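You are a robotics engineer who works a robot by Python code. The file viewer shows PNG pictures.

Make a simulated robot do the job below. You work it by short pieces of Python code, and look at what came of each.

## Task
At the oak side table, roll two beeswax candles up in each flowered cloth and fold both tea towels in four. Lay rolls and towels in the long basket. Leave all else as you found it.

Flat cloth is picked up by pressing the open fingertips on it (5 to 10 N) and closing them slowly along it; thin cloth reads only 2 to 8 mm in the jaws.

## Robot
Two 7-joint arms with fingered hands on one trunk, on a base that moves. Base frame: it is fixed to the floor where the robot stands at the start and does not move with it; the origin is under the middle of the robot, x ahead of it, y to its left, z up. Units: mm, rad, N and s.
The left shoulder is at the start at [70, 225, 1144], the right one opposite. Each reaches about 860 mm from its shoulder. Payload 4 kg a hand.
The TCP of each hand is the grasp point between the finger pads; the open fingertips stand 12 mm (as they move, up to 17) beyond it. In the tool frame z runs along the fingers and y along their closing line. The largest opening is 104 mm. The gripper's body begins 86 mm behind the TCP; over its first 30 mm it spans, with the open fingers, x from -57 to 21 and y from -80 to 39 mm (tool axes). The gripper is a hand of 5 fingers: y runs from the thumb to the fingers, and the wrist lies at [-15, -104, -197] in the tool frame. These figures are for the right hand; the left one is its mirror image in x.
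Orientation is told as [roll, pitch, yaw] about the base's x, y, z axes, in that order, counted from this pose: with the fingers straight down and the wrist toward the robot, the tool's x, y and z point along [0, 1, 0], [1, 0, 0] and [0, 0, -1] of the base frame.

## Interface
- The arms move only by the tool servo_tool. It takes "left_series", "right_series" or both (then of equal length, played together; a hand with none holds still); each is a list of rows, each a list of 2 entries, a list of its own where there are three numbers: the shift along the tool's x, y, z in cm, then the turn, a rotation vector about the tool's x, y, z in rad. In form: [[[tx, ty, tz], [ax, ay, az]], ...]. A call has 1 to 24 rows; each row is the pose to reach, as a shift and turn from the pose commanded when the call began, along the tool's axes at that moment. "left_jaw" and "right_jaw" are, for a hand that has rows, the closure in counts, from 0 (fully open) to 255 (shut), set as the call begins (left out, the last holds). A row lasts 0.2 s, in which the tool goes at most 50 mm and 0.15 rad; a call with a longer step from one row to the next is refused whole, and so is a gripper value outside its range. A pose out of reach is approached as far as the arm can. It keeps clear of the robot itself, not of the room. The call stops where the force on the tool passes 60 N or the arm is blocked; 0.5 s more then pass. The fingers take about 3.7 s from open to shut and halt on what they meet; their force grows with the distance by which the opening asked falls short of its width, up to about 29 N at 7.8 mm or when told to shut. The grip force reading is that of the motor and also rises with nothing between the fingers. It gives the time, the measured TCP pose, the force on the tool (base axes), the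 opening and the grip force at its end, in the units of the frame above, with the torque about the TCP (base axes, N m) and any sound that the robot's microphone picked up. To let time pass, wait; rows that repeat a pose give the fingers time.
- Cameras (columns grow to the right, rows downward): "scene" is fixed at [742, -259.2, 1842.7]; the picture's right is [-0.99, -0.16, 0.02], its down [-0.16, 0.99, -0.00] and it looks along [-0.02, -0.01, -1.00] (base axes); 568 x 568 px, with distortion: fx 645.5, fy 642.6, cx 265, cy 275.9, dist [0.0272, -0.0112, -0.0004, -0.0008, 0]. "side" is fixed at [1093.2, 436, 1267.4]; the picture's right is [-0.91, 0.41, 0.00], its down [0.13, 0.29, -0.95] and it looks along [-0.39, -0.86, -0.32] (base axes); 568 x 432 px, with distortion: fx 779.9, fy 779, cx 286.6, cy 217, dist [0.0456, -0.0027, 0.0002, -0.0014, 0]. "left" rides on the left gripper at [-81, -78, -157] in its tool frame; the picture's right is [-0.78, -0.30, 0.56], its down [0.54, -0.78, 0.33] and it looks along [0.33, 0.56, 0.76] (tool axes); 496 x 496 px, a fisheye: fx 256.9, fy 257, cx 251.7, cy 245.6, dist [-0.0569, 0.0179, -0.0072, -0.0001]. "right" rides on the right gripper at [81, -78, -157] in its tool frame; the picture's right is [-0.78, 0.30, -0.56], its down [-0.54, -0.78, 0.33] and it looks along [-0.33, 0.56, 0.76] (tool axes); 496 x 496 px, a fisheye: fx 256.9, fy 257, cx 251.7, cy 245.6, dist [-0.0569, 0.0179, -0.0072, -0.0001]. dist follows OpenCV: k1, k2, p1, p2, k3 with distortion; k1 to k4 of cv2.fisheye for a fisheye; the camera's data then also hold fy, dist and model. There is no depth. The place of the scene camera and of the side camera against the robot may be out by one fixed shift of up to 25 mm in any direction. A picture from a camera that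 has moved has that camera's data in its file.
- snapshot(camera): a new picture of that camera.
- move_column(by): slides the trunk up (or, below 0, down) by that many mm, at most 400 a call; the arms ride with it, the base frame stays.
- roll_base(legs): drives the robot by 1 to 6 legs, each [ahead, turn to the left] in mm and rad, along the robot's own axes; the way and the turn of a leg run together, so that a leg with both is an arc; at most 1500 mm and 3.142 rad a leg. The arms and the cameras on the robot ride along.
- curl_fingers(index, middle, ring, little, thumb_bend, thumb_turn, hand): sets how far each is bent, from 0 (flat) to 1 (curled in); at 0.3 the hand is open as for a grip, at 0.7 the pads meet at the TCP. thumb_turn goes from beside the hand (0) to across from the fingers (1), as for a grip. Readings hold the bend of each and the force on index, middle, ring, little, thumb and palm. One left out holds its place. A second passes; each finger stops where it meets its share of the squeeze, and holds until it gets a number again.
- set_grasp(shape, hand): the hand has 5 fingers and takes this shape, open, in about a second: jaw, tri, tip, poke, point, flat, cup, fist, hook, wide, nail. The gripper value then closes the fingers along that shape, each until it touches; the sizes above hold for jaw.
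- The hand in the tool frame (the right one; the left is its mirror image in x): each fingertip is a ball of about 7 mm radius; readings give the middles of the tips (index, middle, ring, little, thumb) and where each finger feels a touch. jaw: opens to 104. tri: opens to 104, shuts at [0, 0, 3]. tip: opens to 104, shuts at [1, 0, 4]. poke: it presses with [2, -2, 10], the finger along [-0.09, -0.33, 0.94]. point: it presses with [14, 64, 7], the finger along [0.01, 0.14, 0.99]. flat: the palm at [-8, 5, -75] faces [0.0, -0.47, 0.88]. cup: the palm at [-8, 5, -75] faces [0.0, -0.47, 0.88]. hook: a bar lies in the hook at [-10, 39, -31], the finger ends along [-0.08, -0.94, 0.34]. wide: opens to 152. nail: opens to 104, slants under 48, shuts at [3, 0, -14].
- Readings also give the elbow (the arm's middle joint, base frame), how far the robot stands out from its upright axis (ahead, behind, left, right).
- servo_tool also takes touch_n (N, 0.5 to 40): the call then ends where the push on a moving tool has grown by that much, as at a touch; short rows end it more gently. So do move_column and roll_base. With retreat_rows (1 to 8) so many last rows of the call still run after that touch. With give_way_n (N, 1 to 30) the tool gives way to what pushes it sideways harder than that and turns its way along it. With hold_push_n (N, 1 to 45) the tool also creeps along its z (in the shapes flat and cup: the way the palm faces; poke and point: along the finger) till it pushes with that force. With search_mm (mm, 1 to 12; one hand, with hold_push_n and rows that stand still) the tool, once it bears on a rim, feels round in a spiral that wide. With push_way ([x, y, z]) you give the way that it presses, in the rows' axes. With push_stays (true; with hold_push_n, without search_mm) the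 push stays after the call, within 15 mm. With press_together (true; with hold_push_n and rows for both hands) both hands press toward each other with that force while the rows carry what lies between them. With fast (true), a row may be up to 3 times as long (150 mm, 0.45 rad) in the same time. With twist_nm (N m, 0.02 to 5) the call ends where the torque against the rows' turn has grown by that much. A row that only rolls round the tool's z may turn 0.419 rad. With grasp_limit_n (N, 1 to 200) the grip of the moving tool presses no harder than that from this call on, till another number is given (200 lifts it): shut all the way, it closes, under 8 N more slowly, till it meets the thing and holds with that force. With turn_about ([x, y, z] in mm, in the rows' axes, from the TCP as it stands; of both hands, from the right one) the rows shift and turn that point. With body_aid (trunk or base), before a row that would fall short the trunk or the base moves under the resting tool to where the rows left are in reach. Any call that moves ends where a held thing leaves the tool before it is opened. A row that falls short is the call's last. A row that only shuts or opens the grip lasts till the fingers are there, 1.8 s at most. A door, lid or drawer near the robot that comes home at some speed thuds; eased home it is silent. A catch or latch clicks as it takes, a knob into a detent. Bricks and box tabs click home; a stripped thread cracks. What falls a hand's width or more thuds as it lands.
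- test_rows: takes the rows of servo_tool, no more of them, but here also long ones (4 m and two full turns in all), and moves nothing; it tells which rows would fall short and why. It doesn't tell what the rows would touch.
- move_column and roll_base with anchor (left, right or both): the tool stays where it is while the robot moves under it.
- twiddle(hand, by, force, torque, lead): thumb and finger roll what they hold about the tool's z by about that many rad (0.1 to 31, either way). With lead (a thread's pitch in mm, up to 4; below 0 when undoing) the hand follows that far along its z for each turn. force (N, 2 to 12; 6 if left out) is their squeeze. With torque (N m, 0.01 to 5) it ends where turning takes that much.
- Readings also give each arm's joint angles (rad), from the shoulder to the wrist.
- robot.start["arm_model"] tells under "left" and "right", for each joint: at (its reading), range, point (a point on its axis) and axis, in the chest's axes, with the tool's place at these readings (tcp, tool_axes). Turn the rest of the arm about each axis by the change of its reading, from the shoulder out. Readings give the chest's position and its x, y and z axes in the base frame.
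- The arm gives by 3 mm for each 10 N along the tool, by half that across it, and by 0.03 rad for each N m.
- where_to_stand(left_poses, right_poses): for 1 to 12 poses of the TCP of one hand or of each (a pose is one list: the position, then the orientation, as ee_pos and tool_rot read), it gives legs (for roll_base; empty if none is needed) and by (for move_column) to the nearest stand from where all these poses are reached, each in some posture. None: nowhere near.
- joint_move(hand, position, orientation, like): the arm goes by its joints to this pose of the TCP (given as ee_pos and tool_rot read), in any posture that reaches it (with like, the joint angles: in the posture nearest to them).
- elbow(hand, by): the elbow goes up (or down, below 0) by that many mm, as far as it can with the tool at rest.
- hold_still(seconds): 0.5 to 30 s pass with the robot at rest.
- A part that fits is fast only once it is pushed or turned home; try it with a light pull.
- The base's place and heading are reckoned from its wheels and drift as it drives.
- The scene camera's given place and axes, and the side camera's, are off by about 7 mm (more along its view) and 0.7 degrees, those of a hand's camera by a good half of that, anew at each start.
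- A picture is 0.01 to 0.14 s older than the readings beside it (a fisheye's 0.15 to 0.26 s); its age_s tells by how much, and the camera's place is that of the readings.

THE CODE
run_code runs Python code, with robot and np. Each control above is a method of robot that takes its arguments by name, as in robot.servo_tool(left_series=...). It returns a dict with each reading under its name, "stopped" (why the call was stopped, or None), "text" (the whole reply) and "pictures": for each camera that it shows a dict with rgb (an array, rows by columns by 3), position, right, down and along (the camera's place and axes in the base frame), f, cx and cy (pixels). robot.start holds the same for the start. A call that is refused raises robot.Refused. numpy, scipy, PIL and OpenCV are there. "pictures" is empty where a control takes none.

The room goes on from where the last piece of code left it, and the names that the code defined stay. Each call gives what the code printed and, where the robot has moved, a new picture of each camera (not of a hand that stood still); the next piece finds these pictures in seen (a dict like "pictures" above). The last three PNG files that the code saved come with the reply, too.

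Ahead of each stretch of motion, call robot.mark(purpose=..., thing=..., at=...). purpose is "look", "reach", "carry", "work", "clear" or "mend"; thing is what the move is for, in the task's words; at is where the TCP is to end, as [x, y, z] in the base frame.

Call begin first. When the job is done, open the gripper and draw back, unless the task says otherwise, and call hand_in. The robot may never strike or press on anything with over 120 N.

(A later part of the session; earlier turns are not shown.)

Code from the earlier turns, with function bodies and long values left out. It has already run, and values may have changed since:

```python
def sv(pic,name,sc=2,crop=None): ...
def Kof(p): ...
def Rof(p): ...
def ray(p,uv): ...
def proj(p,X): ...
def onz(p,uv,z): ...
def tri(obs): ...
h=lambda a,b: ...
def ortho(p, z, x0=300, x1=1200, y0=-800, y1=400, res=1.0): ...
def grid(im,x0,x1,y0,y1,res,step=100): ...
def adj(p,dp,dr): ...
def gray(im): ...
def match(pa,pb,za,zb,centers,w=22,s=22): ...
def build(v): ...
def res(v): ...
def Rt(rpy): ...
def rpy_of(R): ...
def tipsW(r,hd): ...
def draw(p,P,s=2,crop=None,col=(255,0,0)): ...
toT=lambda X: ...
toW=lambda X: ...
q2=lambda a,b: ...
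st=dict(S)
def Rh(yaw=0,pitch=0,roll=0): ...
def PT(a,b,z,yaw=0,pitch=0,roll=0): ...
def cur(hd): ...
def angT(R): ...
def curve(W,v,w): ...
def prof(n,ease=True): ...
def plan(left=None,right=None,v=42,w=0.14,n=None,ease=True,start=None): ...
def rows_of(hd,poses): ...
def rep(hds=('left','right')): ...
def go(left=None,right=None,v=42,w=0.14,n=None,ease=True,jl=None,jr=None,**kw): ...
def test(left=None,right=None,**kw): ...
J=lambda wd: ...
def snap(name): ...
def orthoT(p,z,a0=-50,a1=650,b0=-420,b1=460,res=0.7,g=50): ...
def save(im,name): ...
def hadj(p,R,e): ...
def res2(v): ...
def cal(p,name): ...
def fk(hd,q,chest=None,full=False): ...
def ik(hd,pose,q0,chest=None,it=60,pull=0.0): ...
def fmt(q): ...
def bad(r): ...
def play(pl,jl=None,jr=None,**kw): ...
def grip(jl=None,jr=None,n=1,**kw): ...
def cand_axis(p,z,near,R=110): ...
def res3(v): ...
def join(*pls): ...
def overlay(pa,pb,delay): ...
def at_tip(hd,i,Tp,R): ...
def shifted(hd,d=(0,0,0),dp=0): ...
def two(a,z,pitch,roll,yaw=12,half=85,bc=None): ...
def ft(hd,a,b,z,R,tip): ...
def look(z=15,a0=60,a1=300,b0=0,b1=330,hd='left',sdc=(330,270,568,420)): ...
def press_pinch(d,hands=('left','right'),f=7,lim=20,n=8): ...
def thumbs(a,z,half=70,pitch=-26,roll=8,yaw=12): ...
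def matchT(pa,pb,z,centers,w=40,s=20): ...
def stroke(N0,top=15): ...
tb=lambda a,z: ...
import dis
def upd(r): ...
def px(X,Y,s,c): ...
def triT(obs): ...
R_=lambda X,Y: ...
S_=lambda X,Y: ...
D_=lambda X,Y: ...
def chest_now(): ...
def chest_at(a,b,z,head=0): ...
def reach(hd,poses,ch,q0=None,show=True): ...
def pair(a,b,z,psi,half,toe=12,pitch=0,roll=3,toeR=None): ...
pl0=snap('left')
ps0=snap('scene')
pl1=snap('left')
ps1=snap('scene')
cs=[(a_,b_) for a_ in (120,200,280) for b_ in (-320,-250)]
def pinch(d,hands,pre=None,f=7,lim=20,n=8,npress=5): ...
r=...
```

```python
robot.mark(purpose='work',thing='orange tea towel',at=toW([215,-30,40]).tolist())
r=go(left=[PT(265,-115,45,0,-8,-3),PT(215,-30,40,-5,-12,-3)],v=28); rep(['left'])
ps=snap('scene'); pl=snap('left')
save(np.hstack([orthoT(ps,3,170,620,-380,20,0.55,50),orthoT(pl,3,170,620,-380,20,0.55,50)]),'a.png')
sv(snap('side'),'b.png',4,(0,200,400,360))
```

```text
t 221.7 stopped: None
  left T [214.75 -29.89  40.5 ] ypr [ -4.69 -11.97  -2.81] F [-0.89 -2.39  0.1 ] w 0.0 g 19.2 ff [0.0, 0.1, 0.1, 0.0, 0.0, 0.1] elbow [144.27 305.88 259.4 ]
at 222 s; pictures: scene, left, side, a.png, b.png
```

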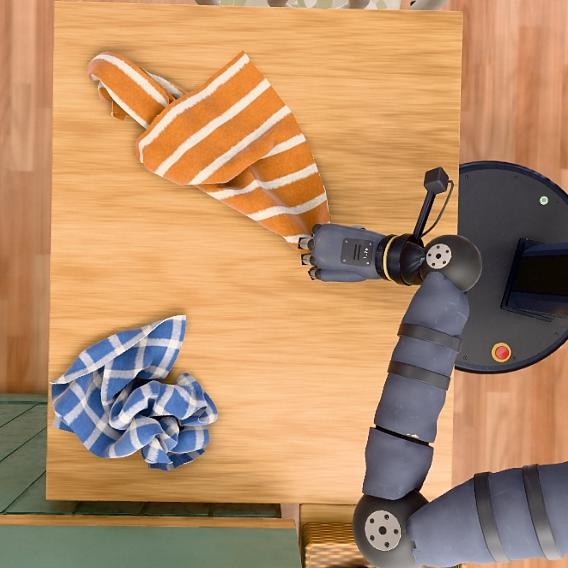

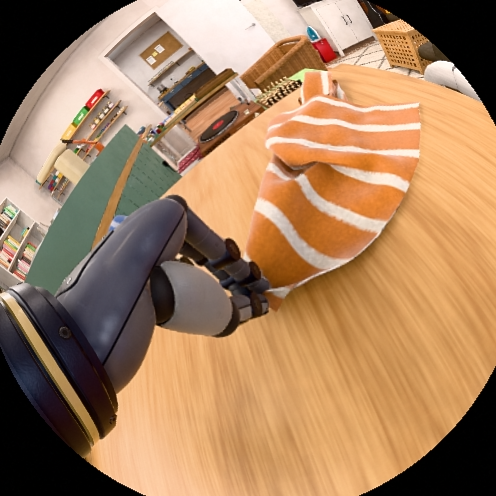

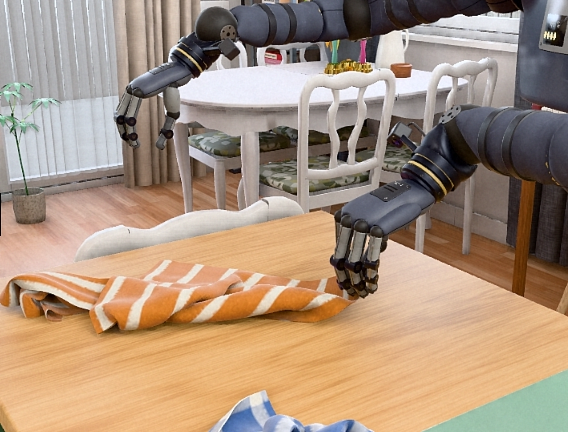

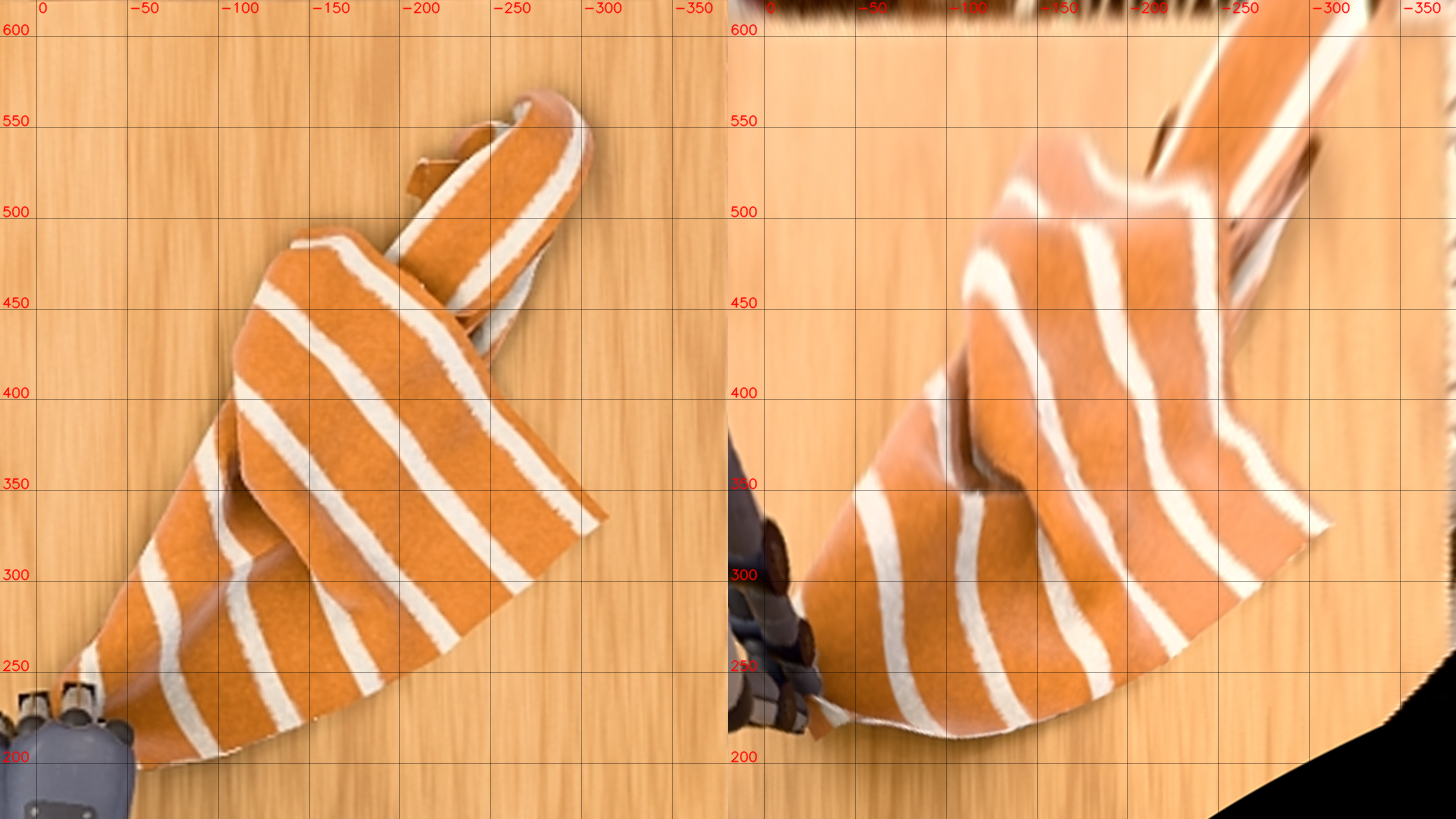

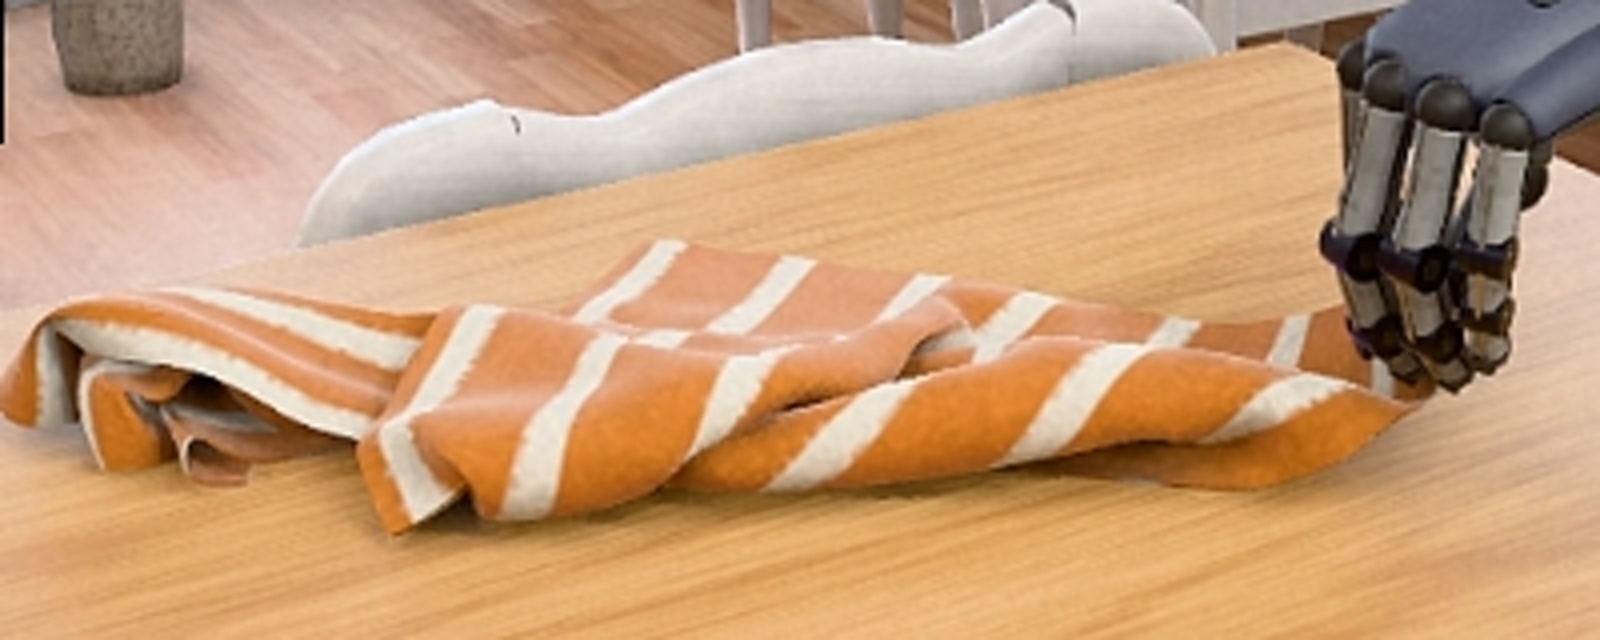

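```python
ch=chest_now()
WR=[PT(275,-440,95,15,-5,2),PT(335,-305,45,45,-1,3),PT(348.5,-282,15.5,50,-0.5,3)]
test(right=WR)
qR=reach('right',WR,ch)
seq=[pair(300,-140,150,10,145,25,-20,toeR=30),pair(330,-110,320,0,148,25,-40,toeR=30),pair(350,-100,480,0,150,25,-50,toeR=30),pair(350,-100,560,0,150,25,-55,toeR=30)]
qL=reach('left',[s_[0] for s_ in seq],ch); qR=reach('right',[s_[1] for s_ in seq],ch,qR)
```

```text
9 rows: every row is in reach
right fingertips at the last pose, as now bent (base frame): [[836.0, -538.0, 872.0], [850.0, -546.0, 871.0], [864.0, -554.0, 874.0], [880.0, -561.0, 885.0], [819.0, -578.0, 872.0]]
right [ 275. -440.   95.] [ 0.98  0.96 -1.02  1.48  1.35 -0.86 -0.11] 0.0 0.0 elbow [-145. -530.  284.]
right [ 335. -305.   45.] [ 1.08  0.52 -1.11  1.06  1.56 -1.03 -0.7 ] 0.2 0.0 elbow [ -30. -443.  259.]
right [ 348. -282.   16.] [ 1.08  0.4  -1.11  0.88  1.59 -1.04 -0.87] 0.1 0.0 elbow [  -7. -410.  251.]
left [275.   3. 150.] [ 1.34  0.86 -1.65  2.26  0.29 -1.34  1.6 ] 0.0 0.0 elbow [132. 378. 335.]
left [330.  38. 320.] [ 1.58  1.15 -1.53  2.29  0.35 -0.94  1.4 ] 0.0 0.0 elbow [ 78. 449. 391.]
left [350.  50. 480.] [ 1.85  1.14 -1.4   2.16  0.64 -0.9   1.2 ] 0.0 0.0 elbow [ 74. 448. 435.]
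left [350.  50. 560.] [ 1.96  1.08 -1.35  2.06  0.74 -0.91  1.12] 0.1 0.0 elbow [ 79. 437. 459.]
right [ 325. -283.  150.] [ 1.01  0.72 -0.96  1.45  1.62 -0.83 -0.53] 0.1 0.0 elbow [ -83. -489.  261.]
right [ 330. -258.  320.] [ 1.1   0.82 -0.88  1.75  1.38 -0.6  -0.03] 0.0 0.0 elbow [ -97. -511.  294.]
right [ 350. -250.  480.] [ 1.35  0.71 -0.79  1.62  1.43 -0.69  0.01] 0.0 0.0 elbow [ -51. -494.  345.]
right [ 350. -250.  560.] [ 1.47  0.65 -0.75  1.53  1.46 -0.72  0.01] 0.1 0.0 elbow [ -34. -484.  377.]
at 222 s; pictures: scene, side
```

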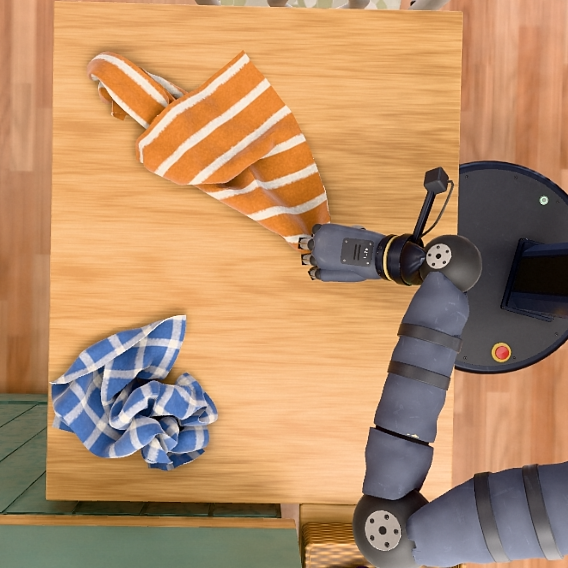

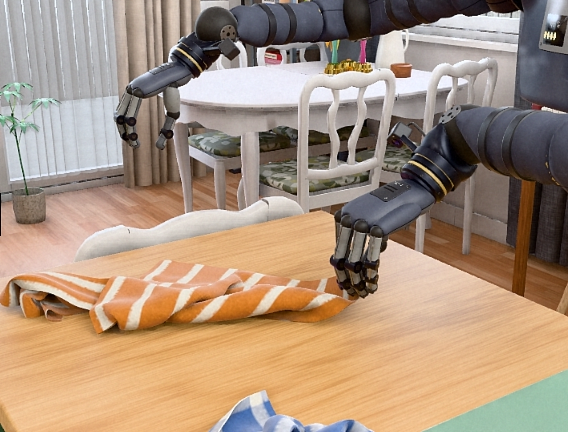

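```python
robot.mark(purpose='reach',thing='orange tea towel',at=toW([348.5,-282,15.5]).tolist())
r=go(right=WR,v=36); rep(['right'])
print(np.round([toT(t_) for t_ in tipsW(st,'right')],1))
look(3,270,430,-360,-200,'right',(100,220,260,330))
```

```text
t 224.0 stopped: None
  right T [ 348.22 -280.96   15.5 ] ypr [50.09 -0.69  3.32] F [-0.19  0.74  0.1 ] w 29.4 g 0.1 ff [0.0, 0.1, 0.0, 0.0, 0.0, 0.0] elbow [  -7.25 -406.11  247.4 ]
[[ 357.  -260.8   12.3]
 [ 369.7 -272.    10.6]
 [ 382.8 -281.8   13.4]
 [ 396.8 -290.8   25.8]
 [ 334.  -298.1   11.8]]
at 224 s; pictures: scene, right, side, b.png, c.png
```

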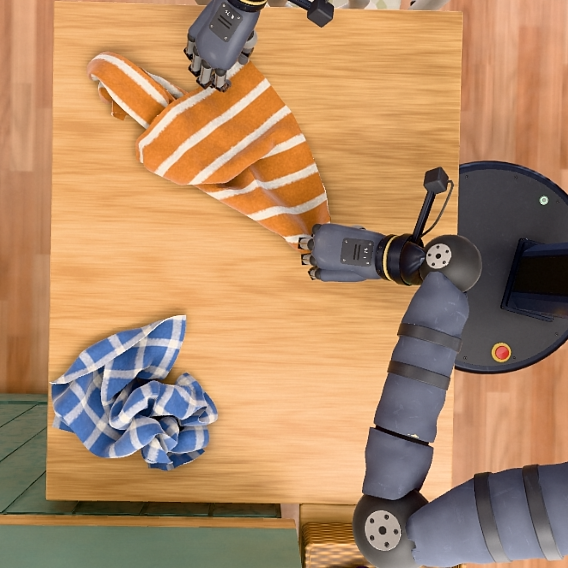

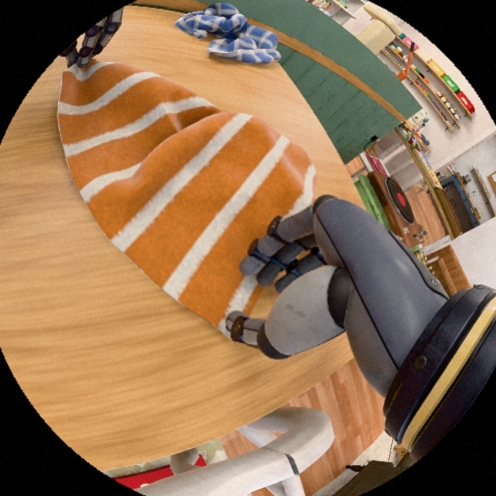

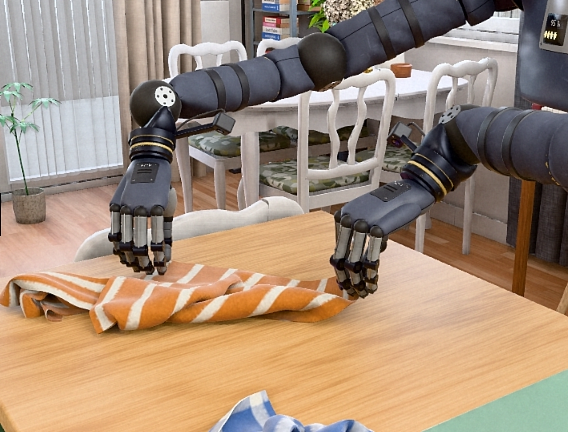

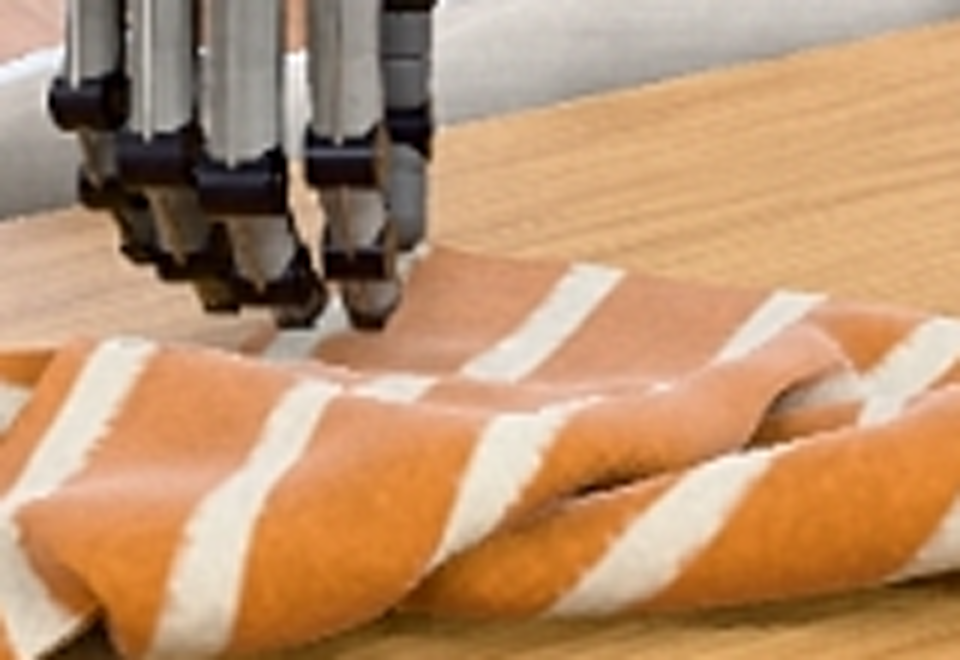

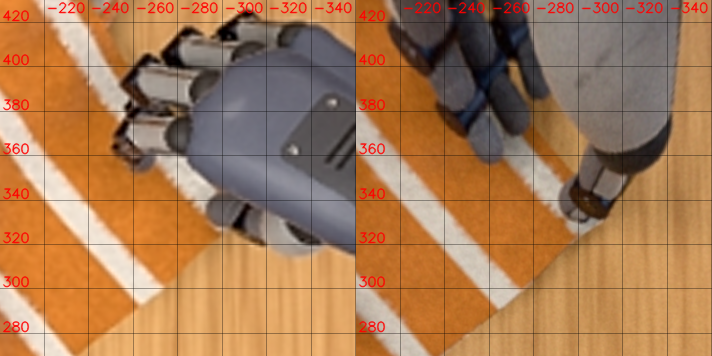

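```python
robot.mark(purpose='work',thing='orange tea towel',at=toW([354,-274,12]).tolist())
r=pinch((6,8,0),['right'],n=6)
if not bad(r):
    s1=pair(290,-145,70,27,140,25,-10,toeR=22); s2=pair(305,-135,190,15,141,22,-25,toeR=22)
    r=go(left=[s1[0],s2[0]],right=[s1[1],s2[1]],v=32); rep()
sv(snap('side'),'b.png',2)
```

```text
t 225.4 stopped: None
  right T [ 348.53 -280.91   12.9 ] ypr [50.03 -0.69  3.09] F [-1.05  0.37  8.3 ] w 27.2 g 0.0 ff [0.0, 0.0, 0.0, 0.0, 0.1, 0.0] elbow [  -6.93 -404.14  246.4 ]
t 227.3 stopped: None
  right T [ 354.09 -273.39   12.9 ] ypr [50.03 -0.8   3.09] F [-2.11  1.35  7.  ] w 0.0 g 20.3 ff [0.1, 0.0, 0.0, 0.0, 0.0, 0.1] elbow [  -1.72 -396.87  247.4 ]
t 229.4 stopped: None
  left T [269.15   1.2  189.5 ] ypr [ -7.32 -25.1   -3.04] F [ 0.32 -1.17 -0.6 ] w 0.0 g 19.9 ff [0.0, 0.0, 0.0, 0.0, 0.0, 0.0] elbow [144.02 355.55 330.4 ]
  right T [ 341.29 -269.82  186.  ] ypr [ 37.08 -24.69   2.92] F [ 1.05  0.24 -0.9 ] w 0.0 g 19.8 ff [0.0, 0.0, 0.0, 0.0, 0.0, 0.0] elbow [ -77.13 -482.02  257.4 ]
at 230 s; pictures: scene, right, left, side, b.png
```

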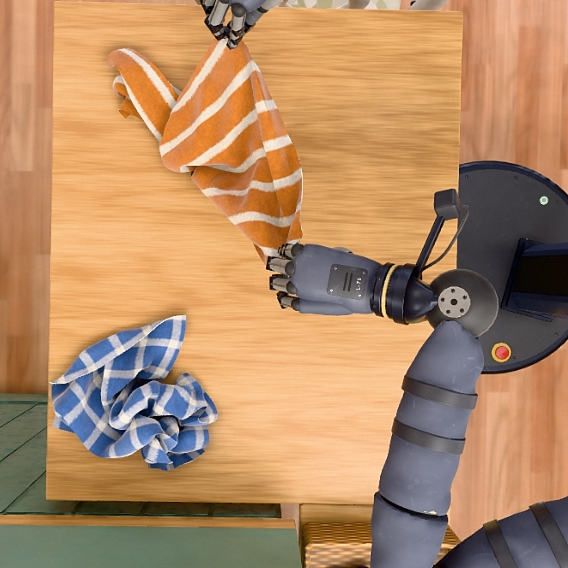

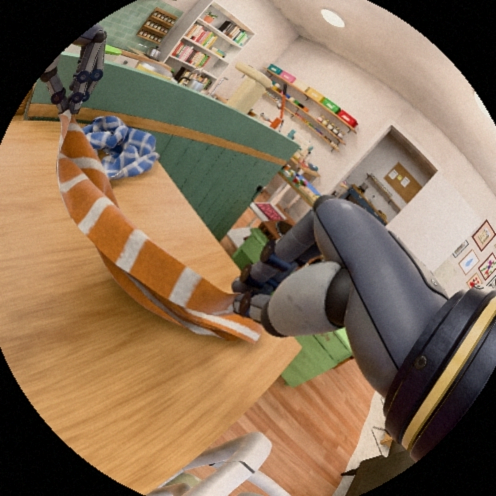

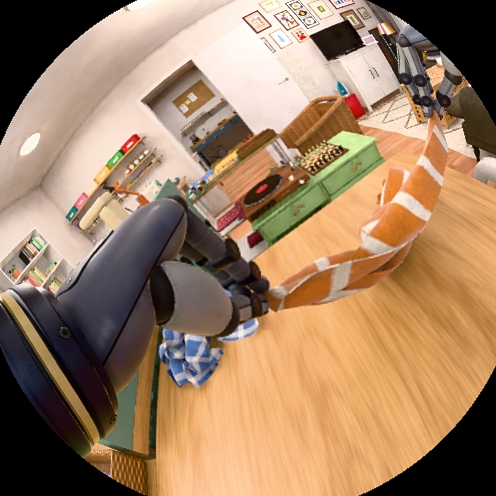

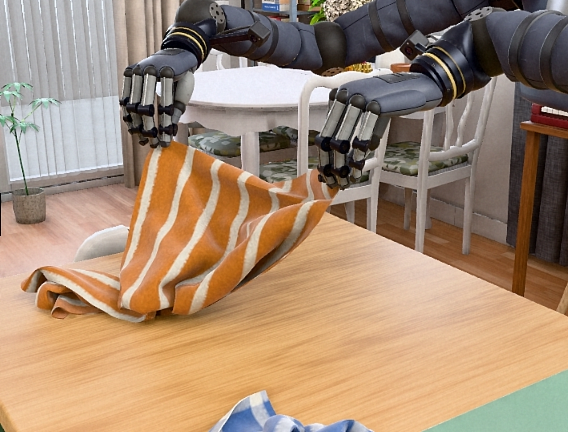

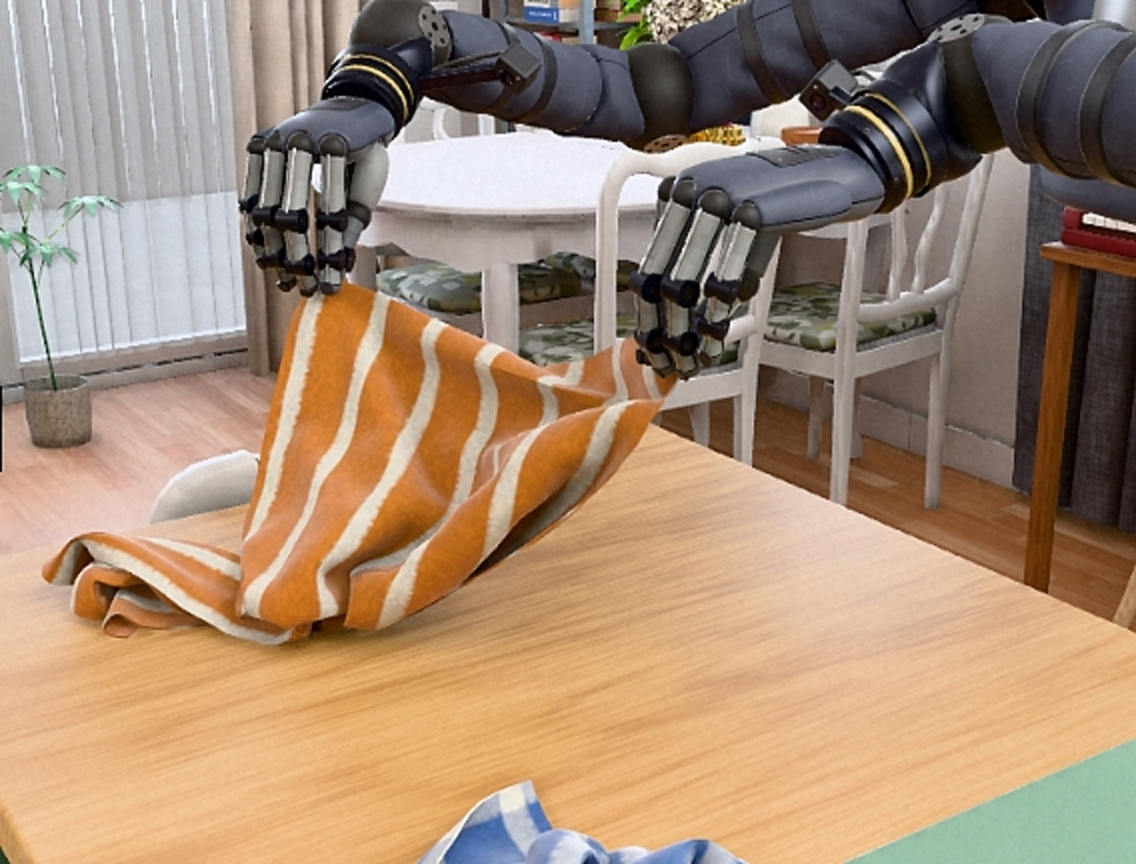

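```python
seq=[pair(345,-125,330,8,146,22,-38,toeR=22),pair(400,-115,480,2,149,20,-48,toeR=20),pair(430,-110,560,0,150,20,-52,toeR=20)]
test(left=[s_[0] for s_ in seq],right=[s_[1] for s_ in seq])
robot.mark(purpose='work',thing='orange tea towel',at=toW([430,40,560]).tolist())
r=go(left=[s_[0] for s_ in seq],right=[s_[1] for s_ in seq],v=36); rep()
r=upd(robot.hold_still(seconds=0.8))
sv(snap('side'),'b.png',2)
```

```text
11 rows: every row is in reach
left fingertips at the last pose, as now bent (base frame): [[864.0, -235.0, 1420.0], [867.0, -219.0, 1418.0], [866.0, -202.0, 1419.0], [861.0, -184.0, 1428.0], [858.0, -227.0, 1410.0]]
right fingertips at the last pose, as now bent (base frame): [[909.0, -517.0, 1421.0], [917.0, -531.0, 1420.0], [922.0, -547.0, 1419.0], [923.0, -566.0, 1428.0], [906.0, -526.0, 1411.0]]
t 232.7 stopped: None
  left T [430.03  40.14 560.2 ] ypr [-19.7  -52.02  -3.32] F [-1.82 -1.23 -1.4 ] w 0.0 g 20.0 ff [0.0, 0.0, 0.0, 0.0, 0.0, 0.0] elbow [121.37 390.57 455.4 ]
  right T [ 430.4  -259.79  560.5 ] ypr [ 20.18 -52.02   2.92] F [-0.38  0.77 -0.5 ] w 0.0 g 19.9 ff [0.0, 0.0, 0.1, 0.1, 0.0, 0.0] elbow [  12.64 -433.71  393.4 ]
at 234 s; pictures: scene, right, left, side, b.png
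```

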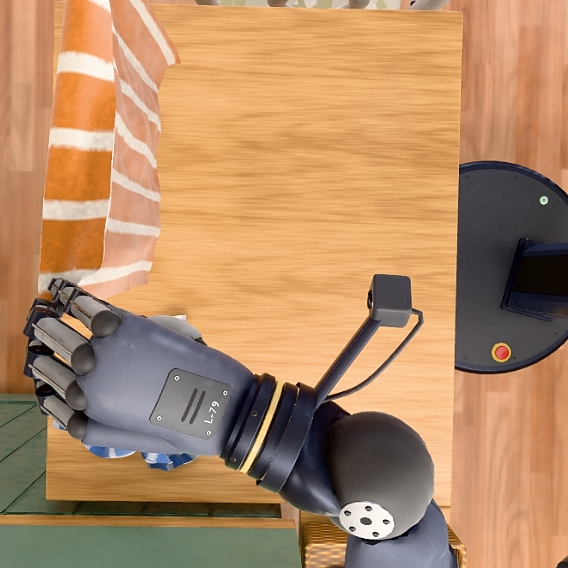

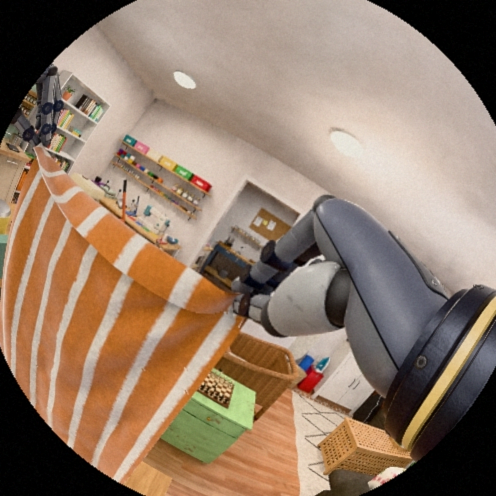

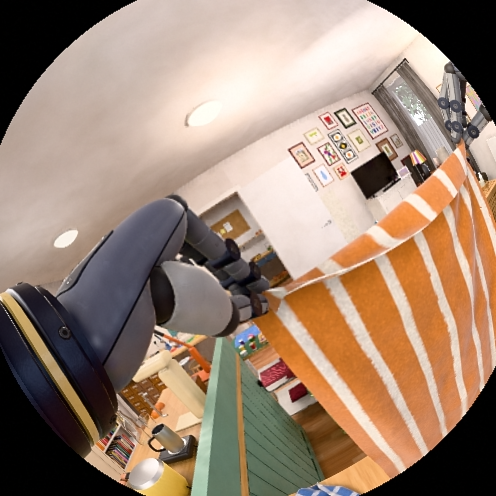

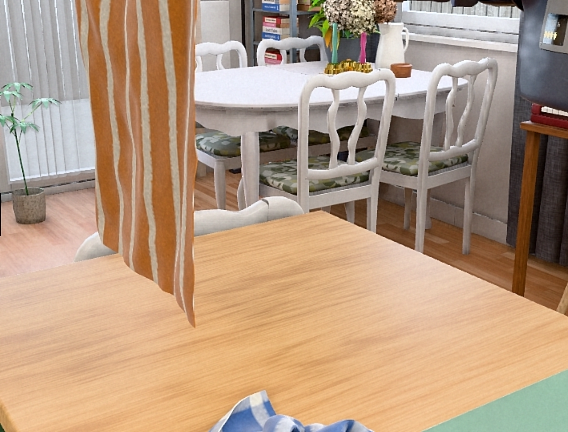

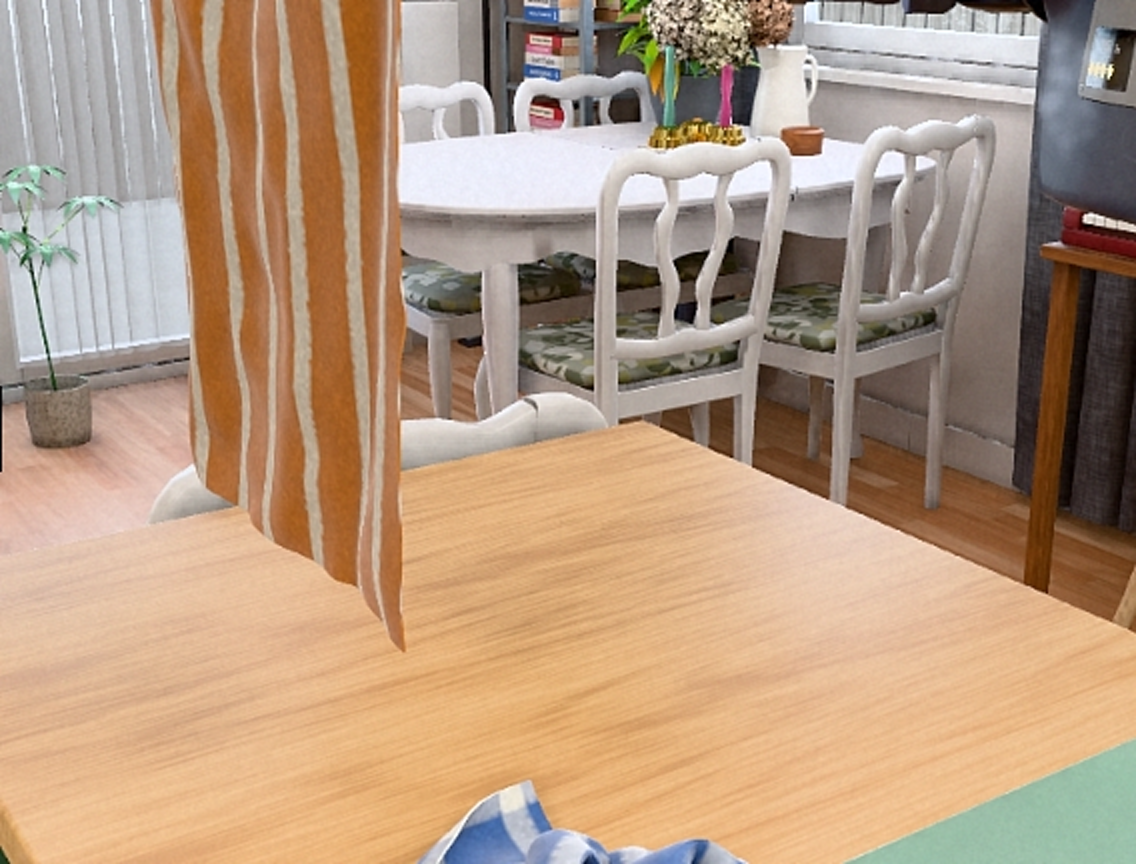

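```python
ps=snap('scene'); pd=snap('side'); pl=snap('left'); pr=snap('right')
sv(ps,'a.png',4,(20,0,220,320)); sv(pl,'b.png',4,(240,120,496,420)); sv(pr,'c.png',4,(0,120,280,400))
print(triT([(ps,(147,283)),(pd,(195,326))]))
print(triT([(ps,(179,64)),(pd,(100,244))]))
```

```text
(array([459.5,  42.3,  79.8]), [0.3, 0.3])
(array([ 429.4, -275.6,   57.4]), [5.3, 5.3])
at 236 s; pictures: a.png, b.png, c.png
```

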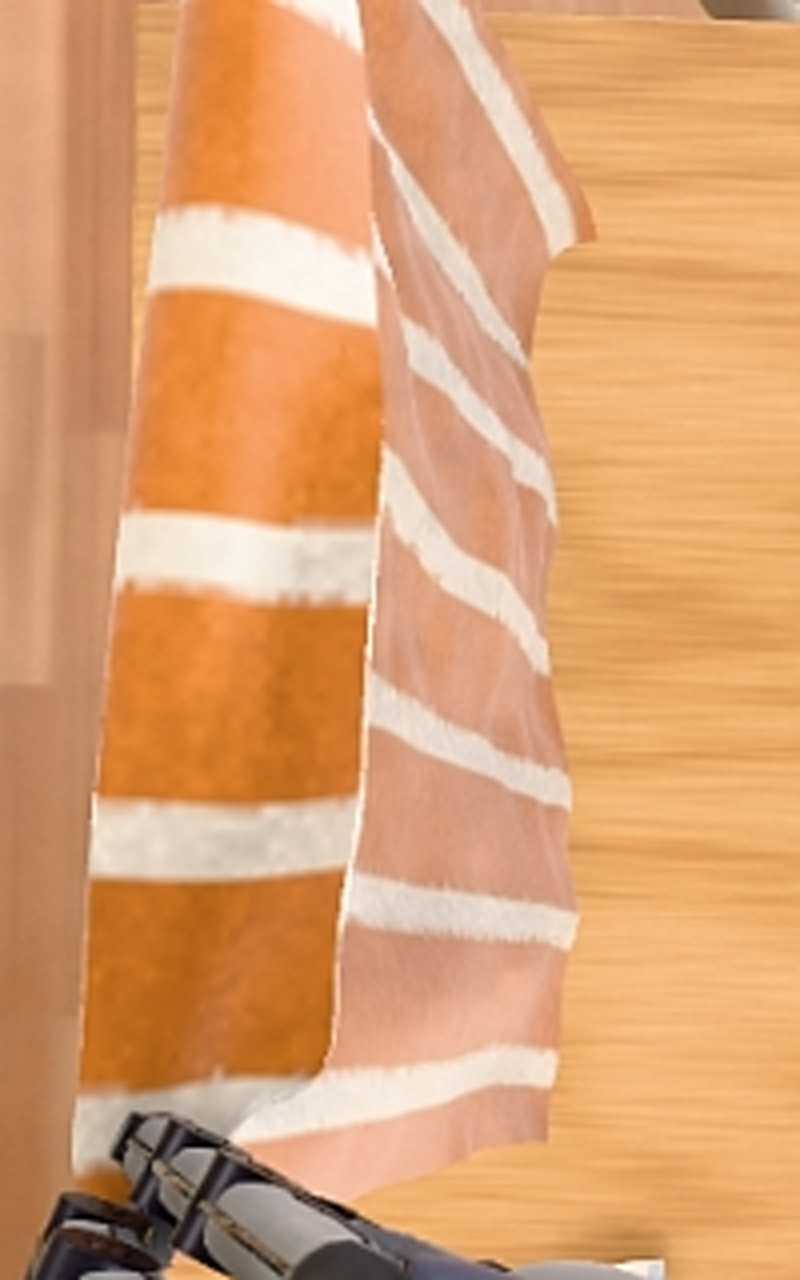

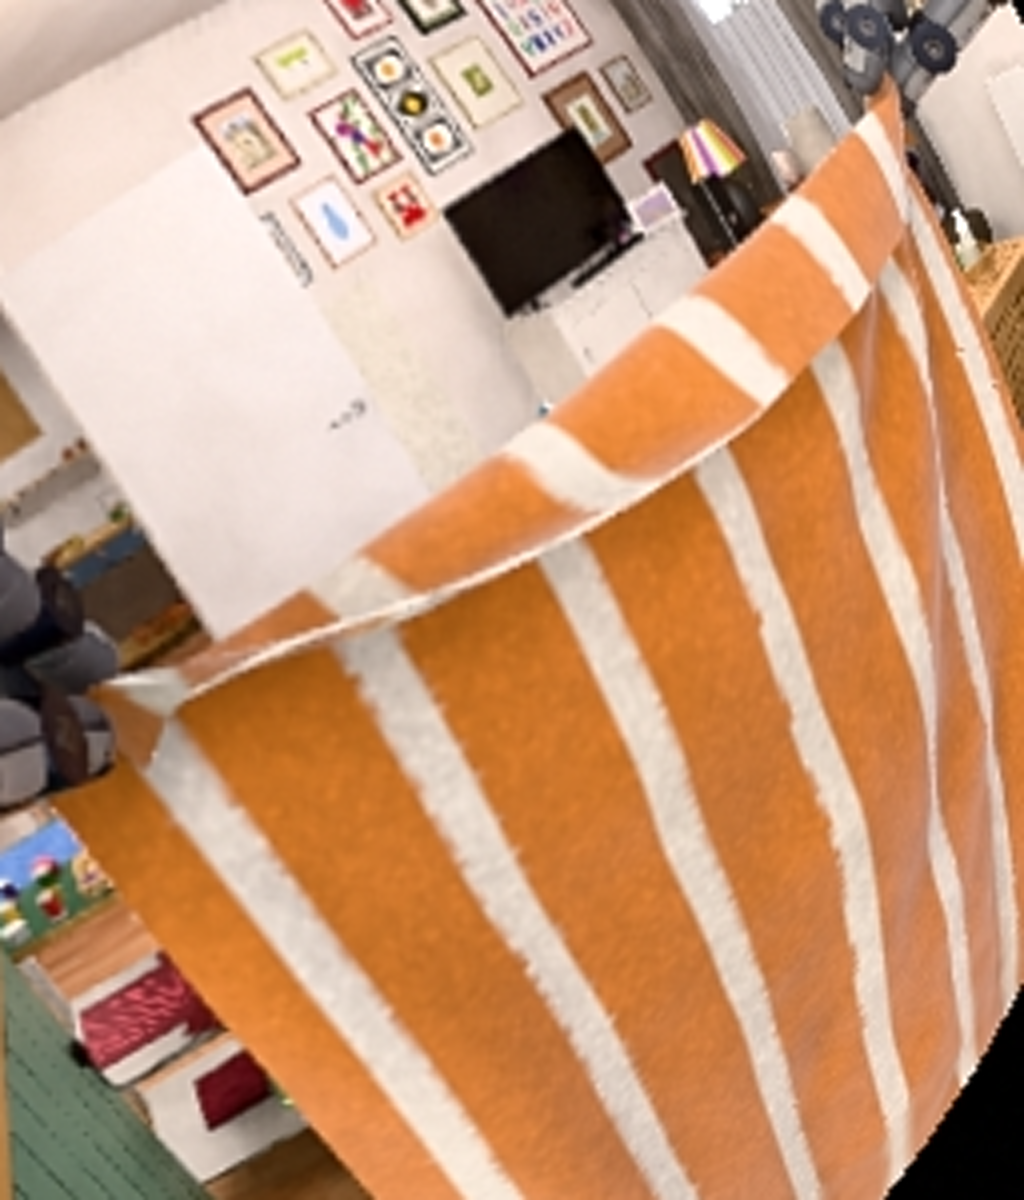

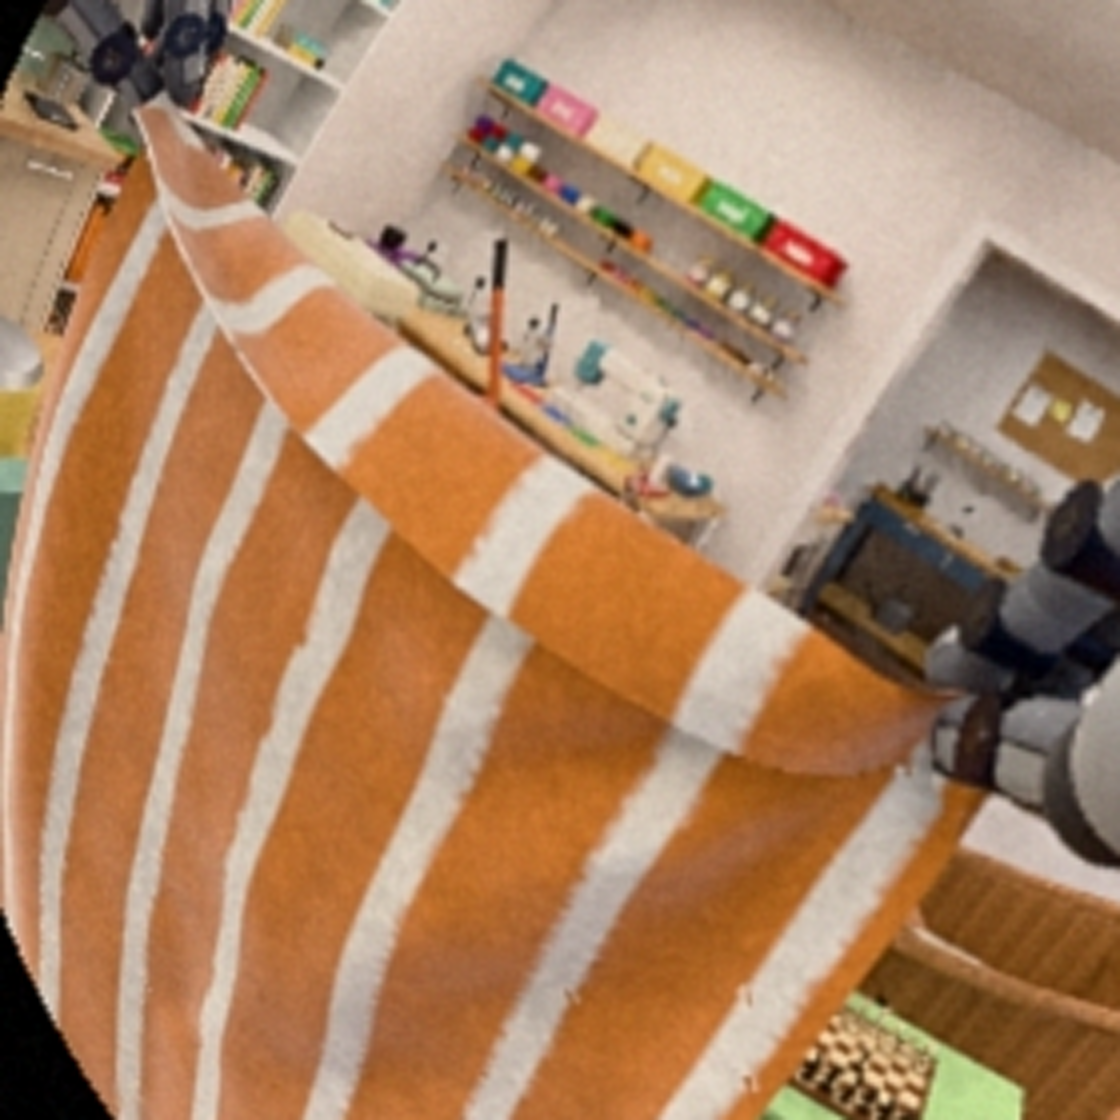

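```python
PSI=12; ev=np.array([np.cos(np.radians(PSI)),np.sin(np.radians(PSI))]); Fc=np.array([405,-124.])
def pq(x,z,pitch,half=150,toe=20,toeR=20,Fc_=None,psi=None,roll=3):
    psi=PSI if psi is None else psi; F_=Fc if Fc_ is None else Fc_
    c_=F_-x*np.array([np.cos(np.radians(psi)),np.sin(np.radians(psi))])
    return pair(c_[0],c_[1],z,psi,half,toe,pitch,roll,toeR)
LL=lambda s:[x[0] for x in s]
RR=lambda s:[x[1] for x in s]
lay=[pq(-25,520,-48),pq(5,478,-45),pq(100,385,-33),pq(215,272,-15)]
back=[pq(190,215,-12),pq(110,135,-10),pq(50,60,-6),pq(25,25,-3),pq(-25,25,-12)]
ch=chest_now()
qL=reach('left',LL(lay+back),ch); qR=reach('right',RR(lay+back),ch)
test(left=LL(lay+back),right=RR(lay+back))
```

```text
left [398.  28. 520.] [ 1.85  0.82 -1.31  1.94  0.55 -1.32  1.22] 0.0 0.0 elbow [136. 367. 460.]
left [369.  22. 478.] [ 1.81  0.83 -1.33  2.07  0.54 -1.41  1.29] 0.0 0.0 elbow [136. 371. 449.]
left [276.   2. 385.] [ 1.74  0.77 -1.35  2.33  0.66 -1.7   1.49] 0.0 0.0 elbow [149. 353. 436.]
left [164. -22. 272.] [ 1.6   0.57 -1.39  2.49  0.84 -1.96  1.82] 0.0 0.0 elbow [177. 288. 401.]
left [188. -17. 215.] [ 1.49  0.65 -1.51  2.44  0.69 -1.81  1.77] 0.1 0.0 elbow [168. 315. 368.]
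left [266.  -0. 135.] [ 1.36  0.77 -1.62  2.19  0.51 -1.46  1.63] 0.0 0.0 elbow [147. 353. 337.]
left [325.  12.  60.] [ 1.27  0.76 -1.67  1.9   0.5  -1.19  1.54] 0.0 0.0 elbow [144. 351. 314.]
left [349.  18.  25.] [ 1.25  0.73 -1.68  1.74  0.55 -1.07  1.48] 0.0 0.0 elbow [146. 341. 305.]
left [398.  28.  25.] [ 1.21  0.73 -1.68  1.64  0.35 -0.96  1.53] 0.0 0.0 elbow [143. 342. 297.]
right [ 461. -266.  520.] [ 1.56  0.33 -0.69  0.88  1.63 -0.87 -0.53] 0.1 0.0 elbow [  32. -405.  402.]
right [ 431. -272.  478.] [ 1.45  0.46 -0.72  1.12  1.59 -0.86 -0.4 ] 0.2 0.0 elbow [   9. -437.  368.]
right [ 338. -292.  385.] [ 1.27  0.74 -0.77  1.55  1.54 -0.94 -0.17] 0.0 0.0 elbow [ -64. -500.  330.]
right [ 226. -315.  272.] [ 1.11  1.02 -0.83  1.89  1.53 -1.06 -0.04] 0.0 0.0 elbow [-150. -541.  319.]
right [ 250. -310.  215.] [ 1.06  0.93 -0.9   1.8   1.44 -1.02 -0.08] 0.0 0.0 elbow [-130. -528.  299.]
right [ 329. -294.  135.] [ 1.05  0.68 -0.99  1.44  1.37 -0.94 -0.24] 0.0 0.0 elbow [ -68. -480.  267.]
right [ 387. -281.   60.] [ 1.08  0.42 -1.04  1.    1.39 -0.9  -0.46] 0.0 0.0 elbow [ -12. -417.  254.]
right [ 412. -276.   25.] [ 1.12  0.25 -1.04  0.67  1.43 -0.89 -0.63] 0.0 0.0 elbow [  20. -369.  258.]
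right [ 461. -266.   25.] [ 1.21  0.03 -0.86  0.17  1.63 -0.79 -1.11] 5.2 0.007 elbow [  54. -305.  285.]
21 rows: right hand would fall short: row 21 (row 21: the arm is stretched; short by 11.0 mm and 0.052 rad; the last pose is in reach with the trunk moved by -50.0 mm; with body_aid the robot looks for a place from which the rows are in reach)
left fingertips at the last pose, as now bent (base frame): [[835.0, -250.0, 882.0], [834.0, -234.0, 881.0], [831.0, -217.0, 883.0], [830.0, -200.0, 896.0], [823.0, -243.0, 879.0]]
right fingertips at the last pose, as now bent (base frame): [[938.0, -518.0, 882.0], [947.0, -531.0, 881.0], [957.0, -546.0, 883.0], [967.0, -559.0, 895.0], [933.0, -530.0, 880.0]]
at 236 s; pictures: scene, side
```

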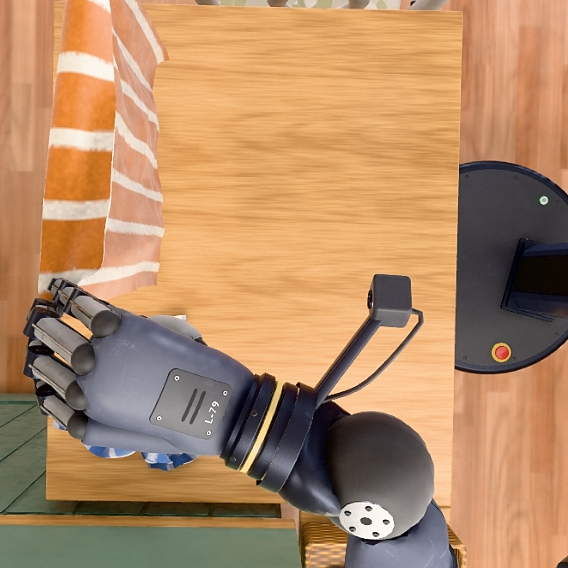

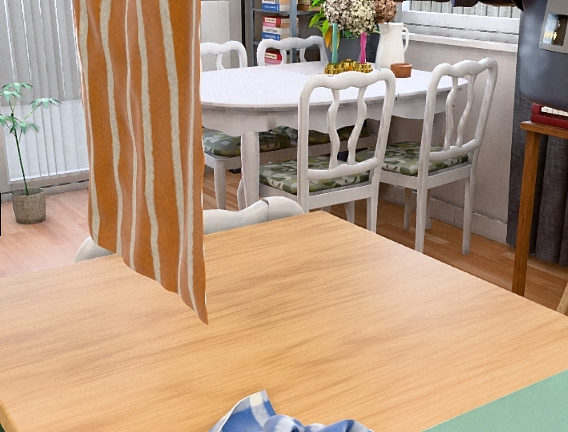

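```python
Fc=np.array([398,-126.])
lay=[pq(-25,520,-48,toeR=12),pq(5,478,-45,toeR=12),pq(100,385,-33,toeR=12),pq(205,280,-17,toeR=12)]
robot.mark(purpose='work',thing='orange tea towel',at=lay[-1][0][0].tolist())
r=go(left=LL(lay),right=RR(lay),v=24); rep()
ps=snap('scene'); pd=snap('side')
save(orthoT(ps,1,100,520,-390,130,0.5,50),'a.png'); sv(pd,'b.png',2)
```

```text
t 240.1 stopped: None
  left T [166.28 -21.42 279.8 ] ypr [ -8.18 -17.19  -2.81] F [-0.21 -1.28  0.1 ] w 0.0 g 20.2 ff [0.1, 0.1, 0.1, 0.0, 0.0, 0.0] elbow [165.71 294.35 466.4 ]
  right T [ 227.86 -315.36  280.3 ] ypr [ 23.67 -17.02   2.98] F [ 1.34  0.8  -2.4 ] w 0.0 g 20.5 ff [0.1, 0.0, 0.0, 0.1, 0.1, 0.0] elbow [-156.81 -543.19  320.4 ]
at 240 s; pictures: scene, right, left, side, a.png, b.png
```

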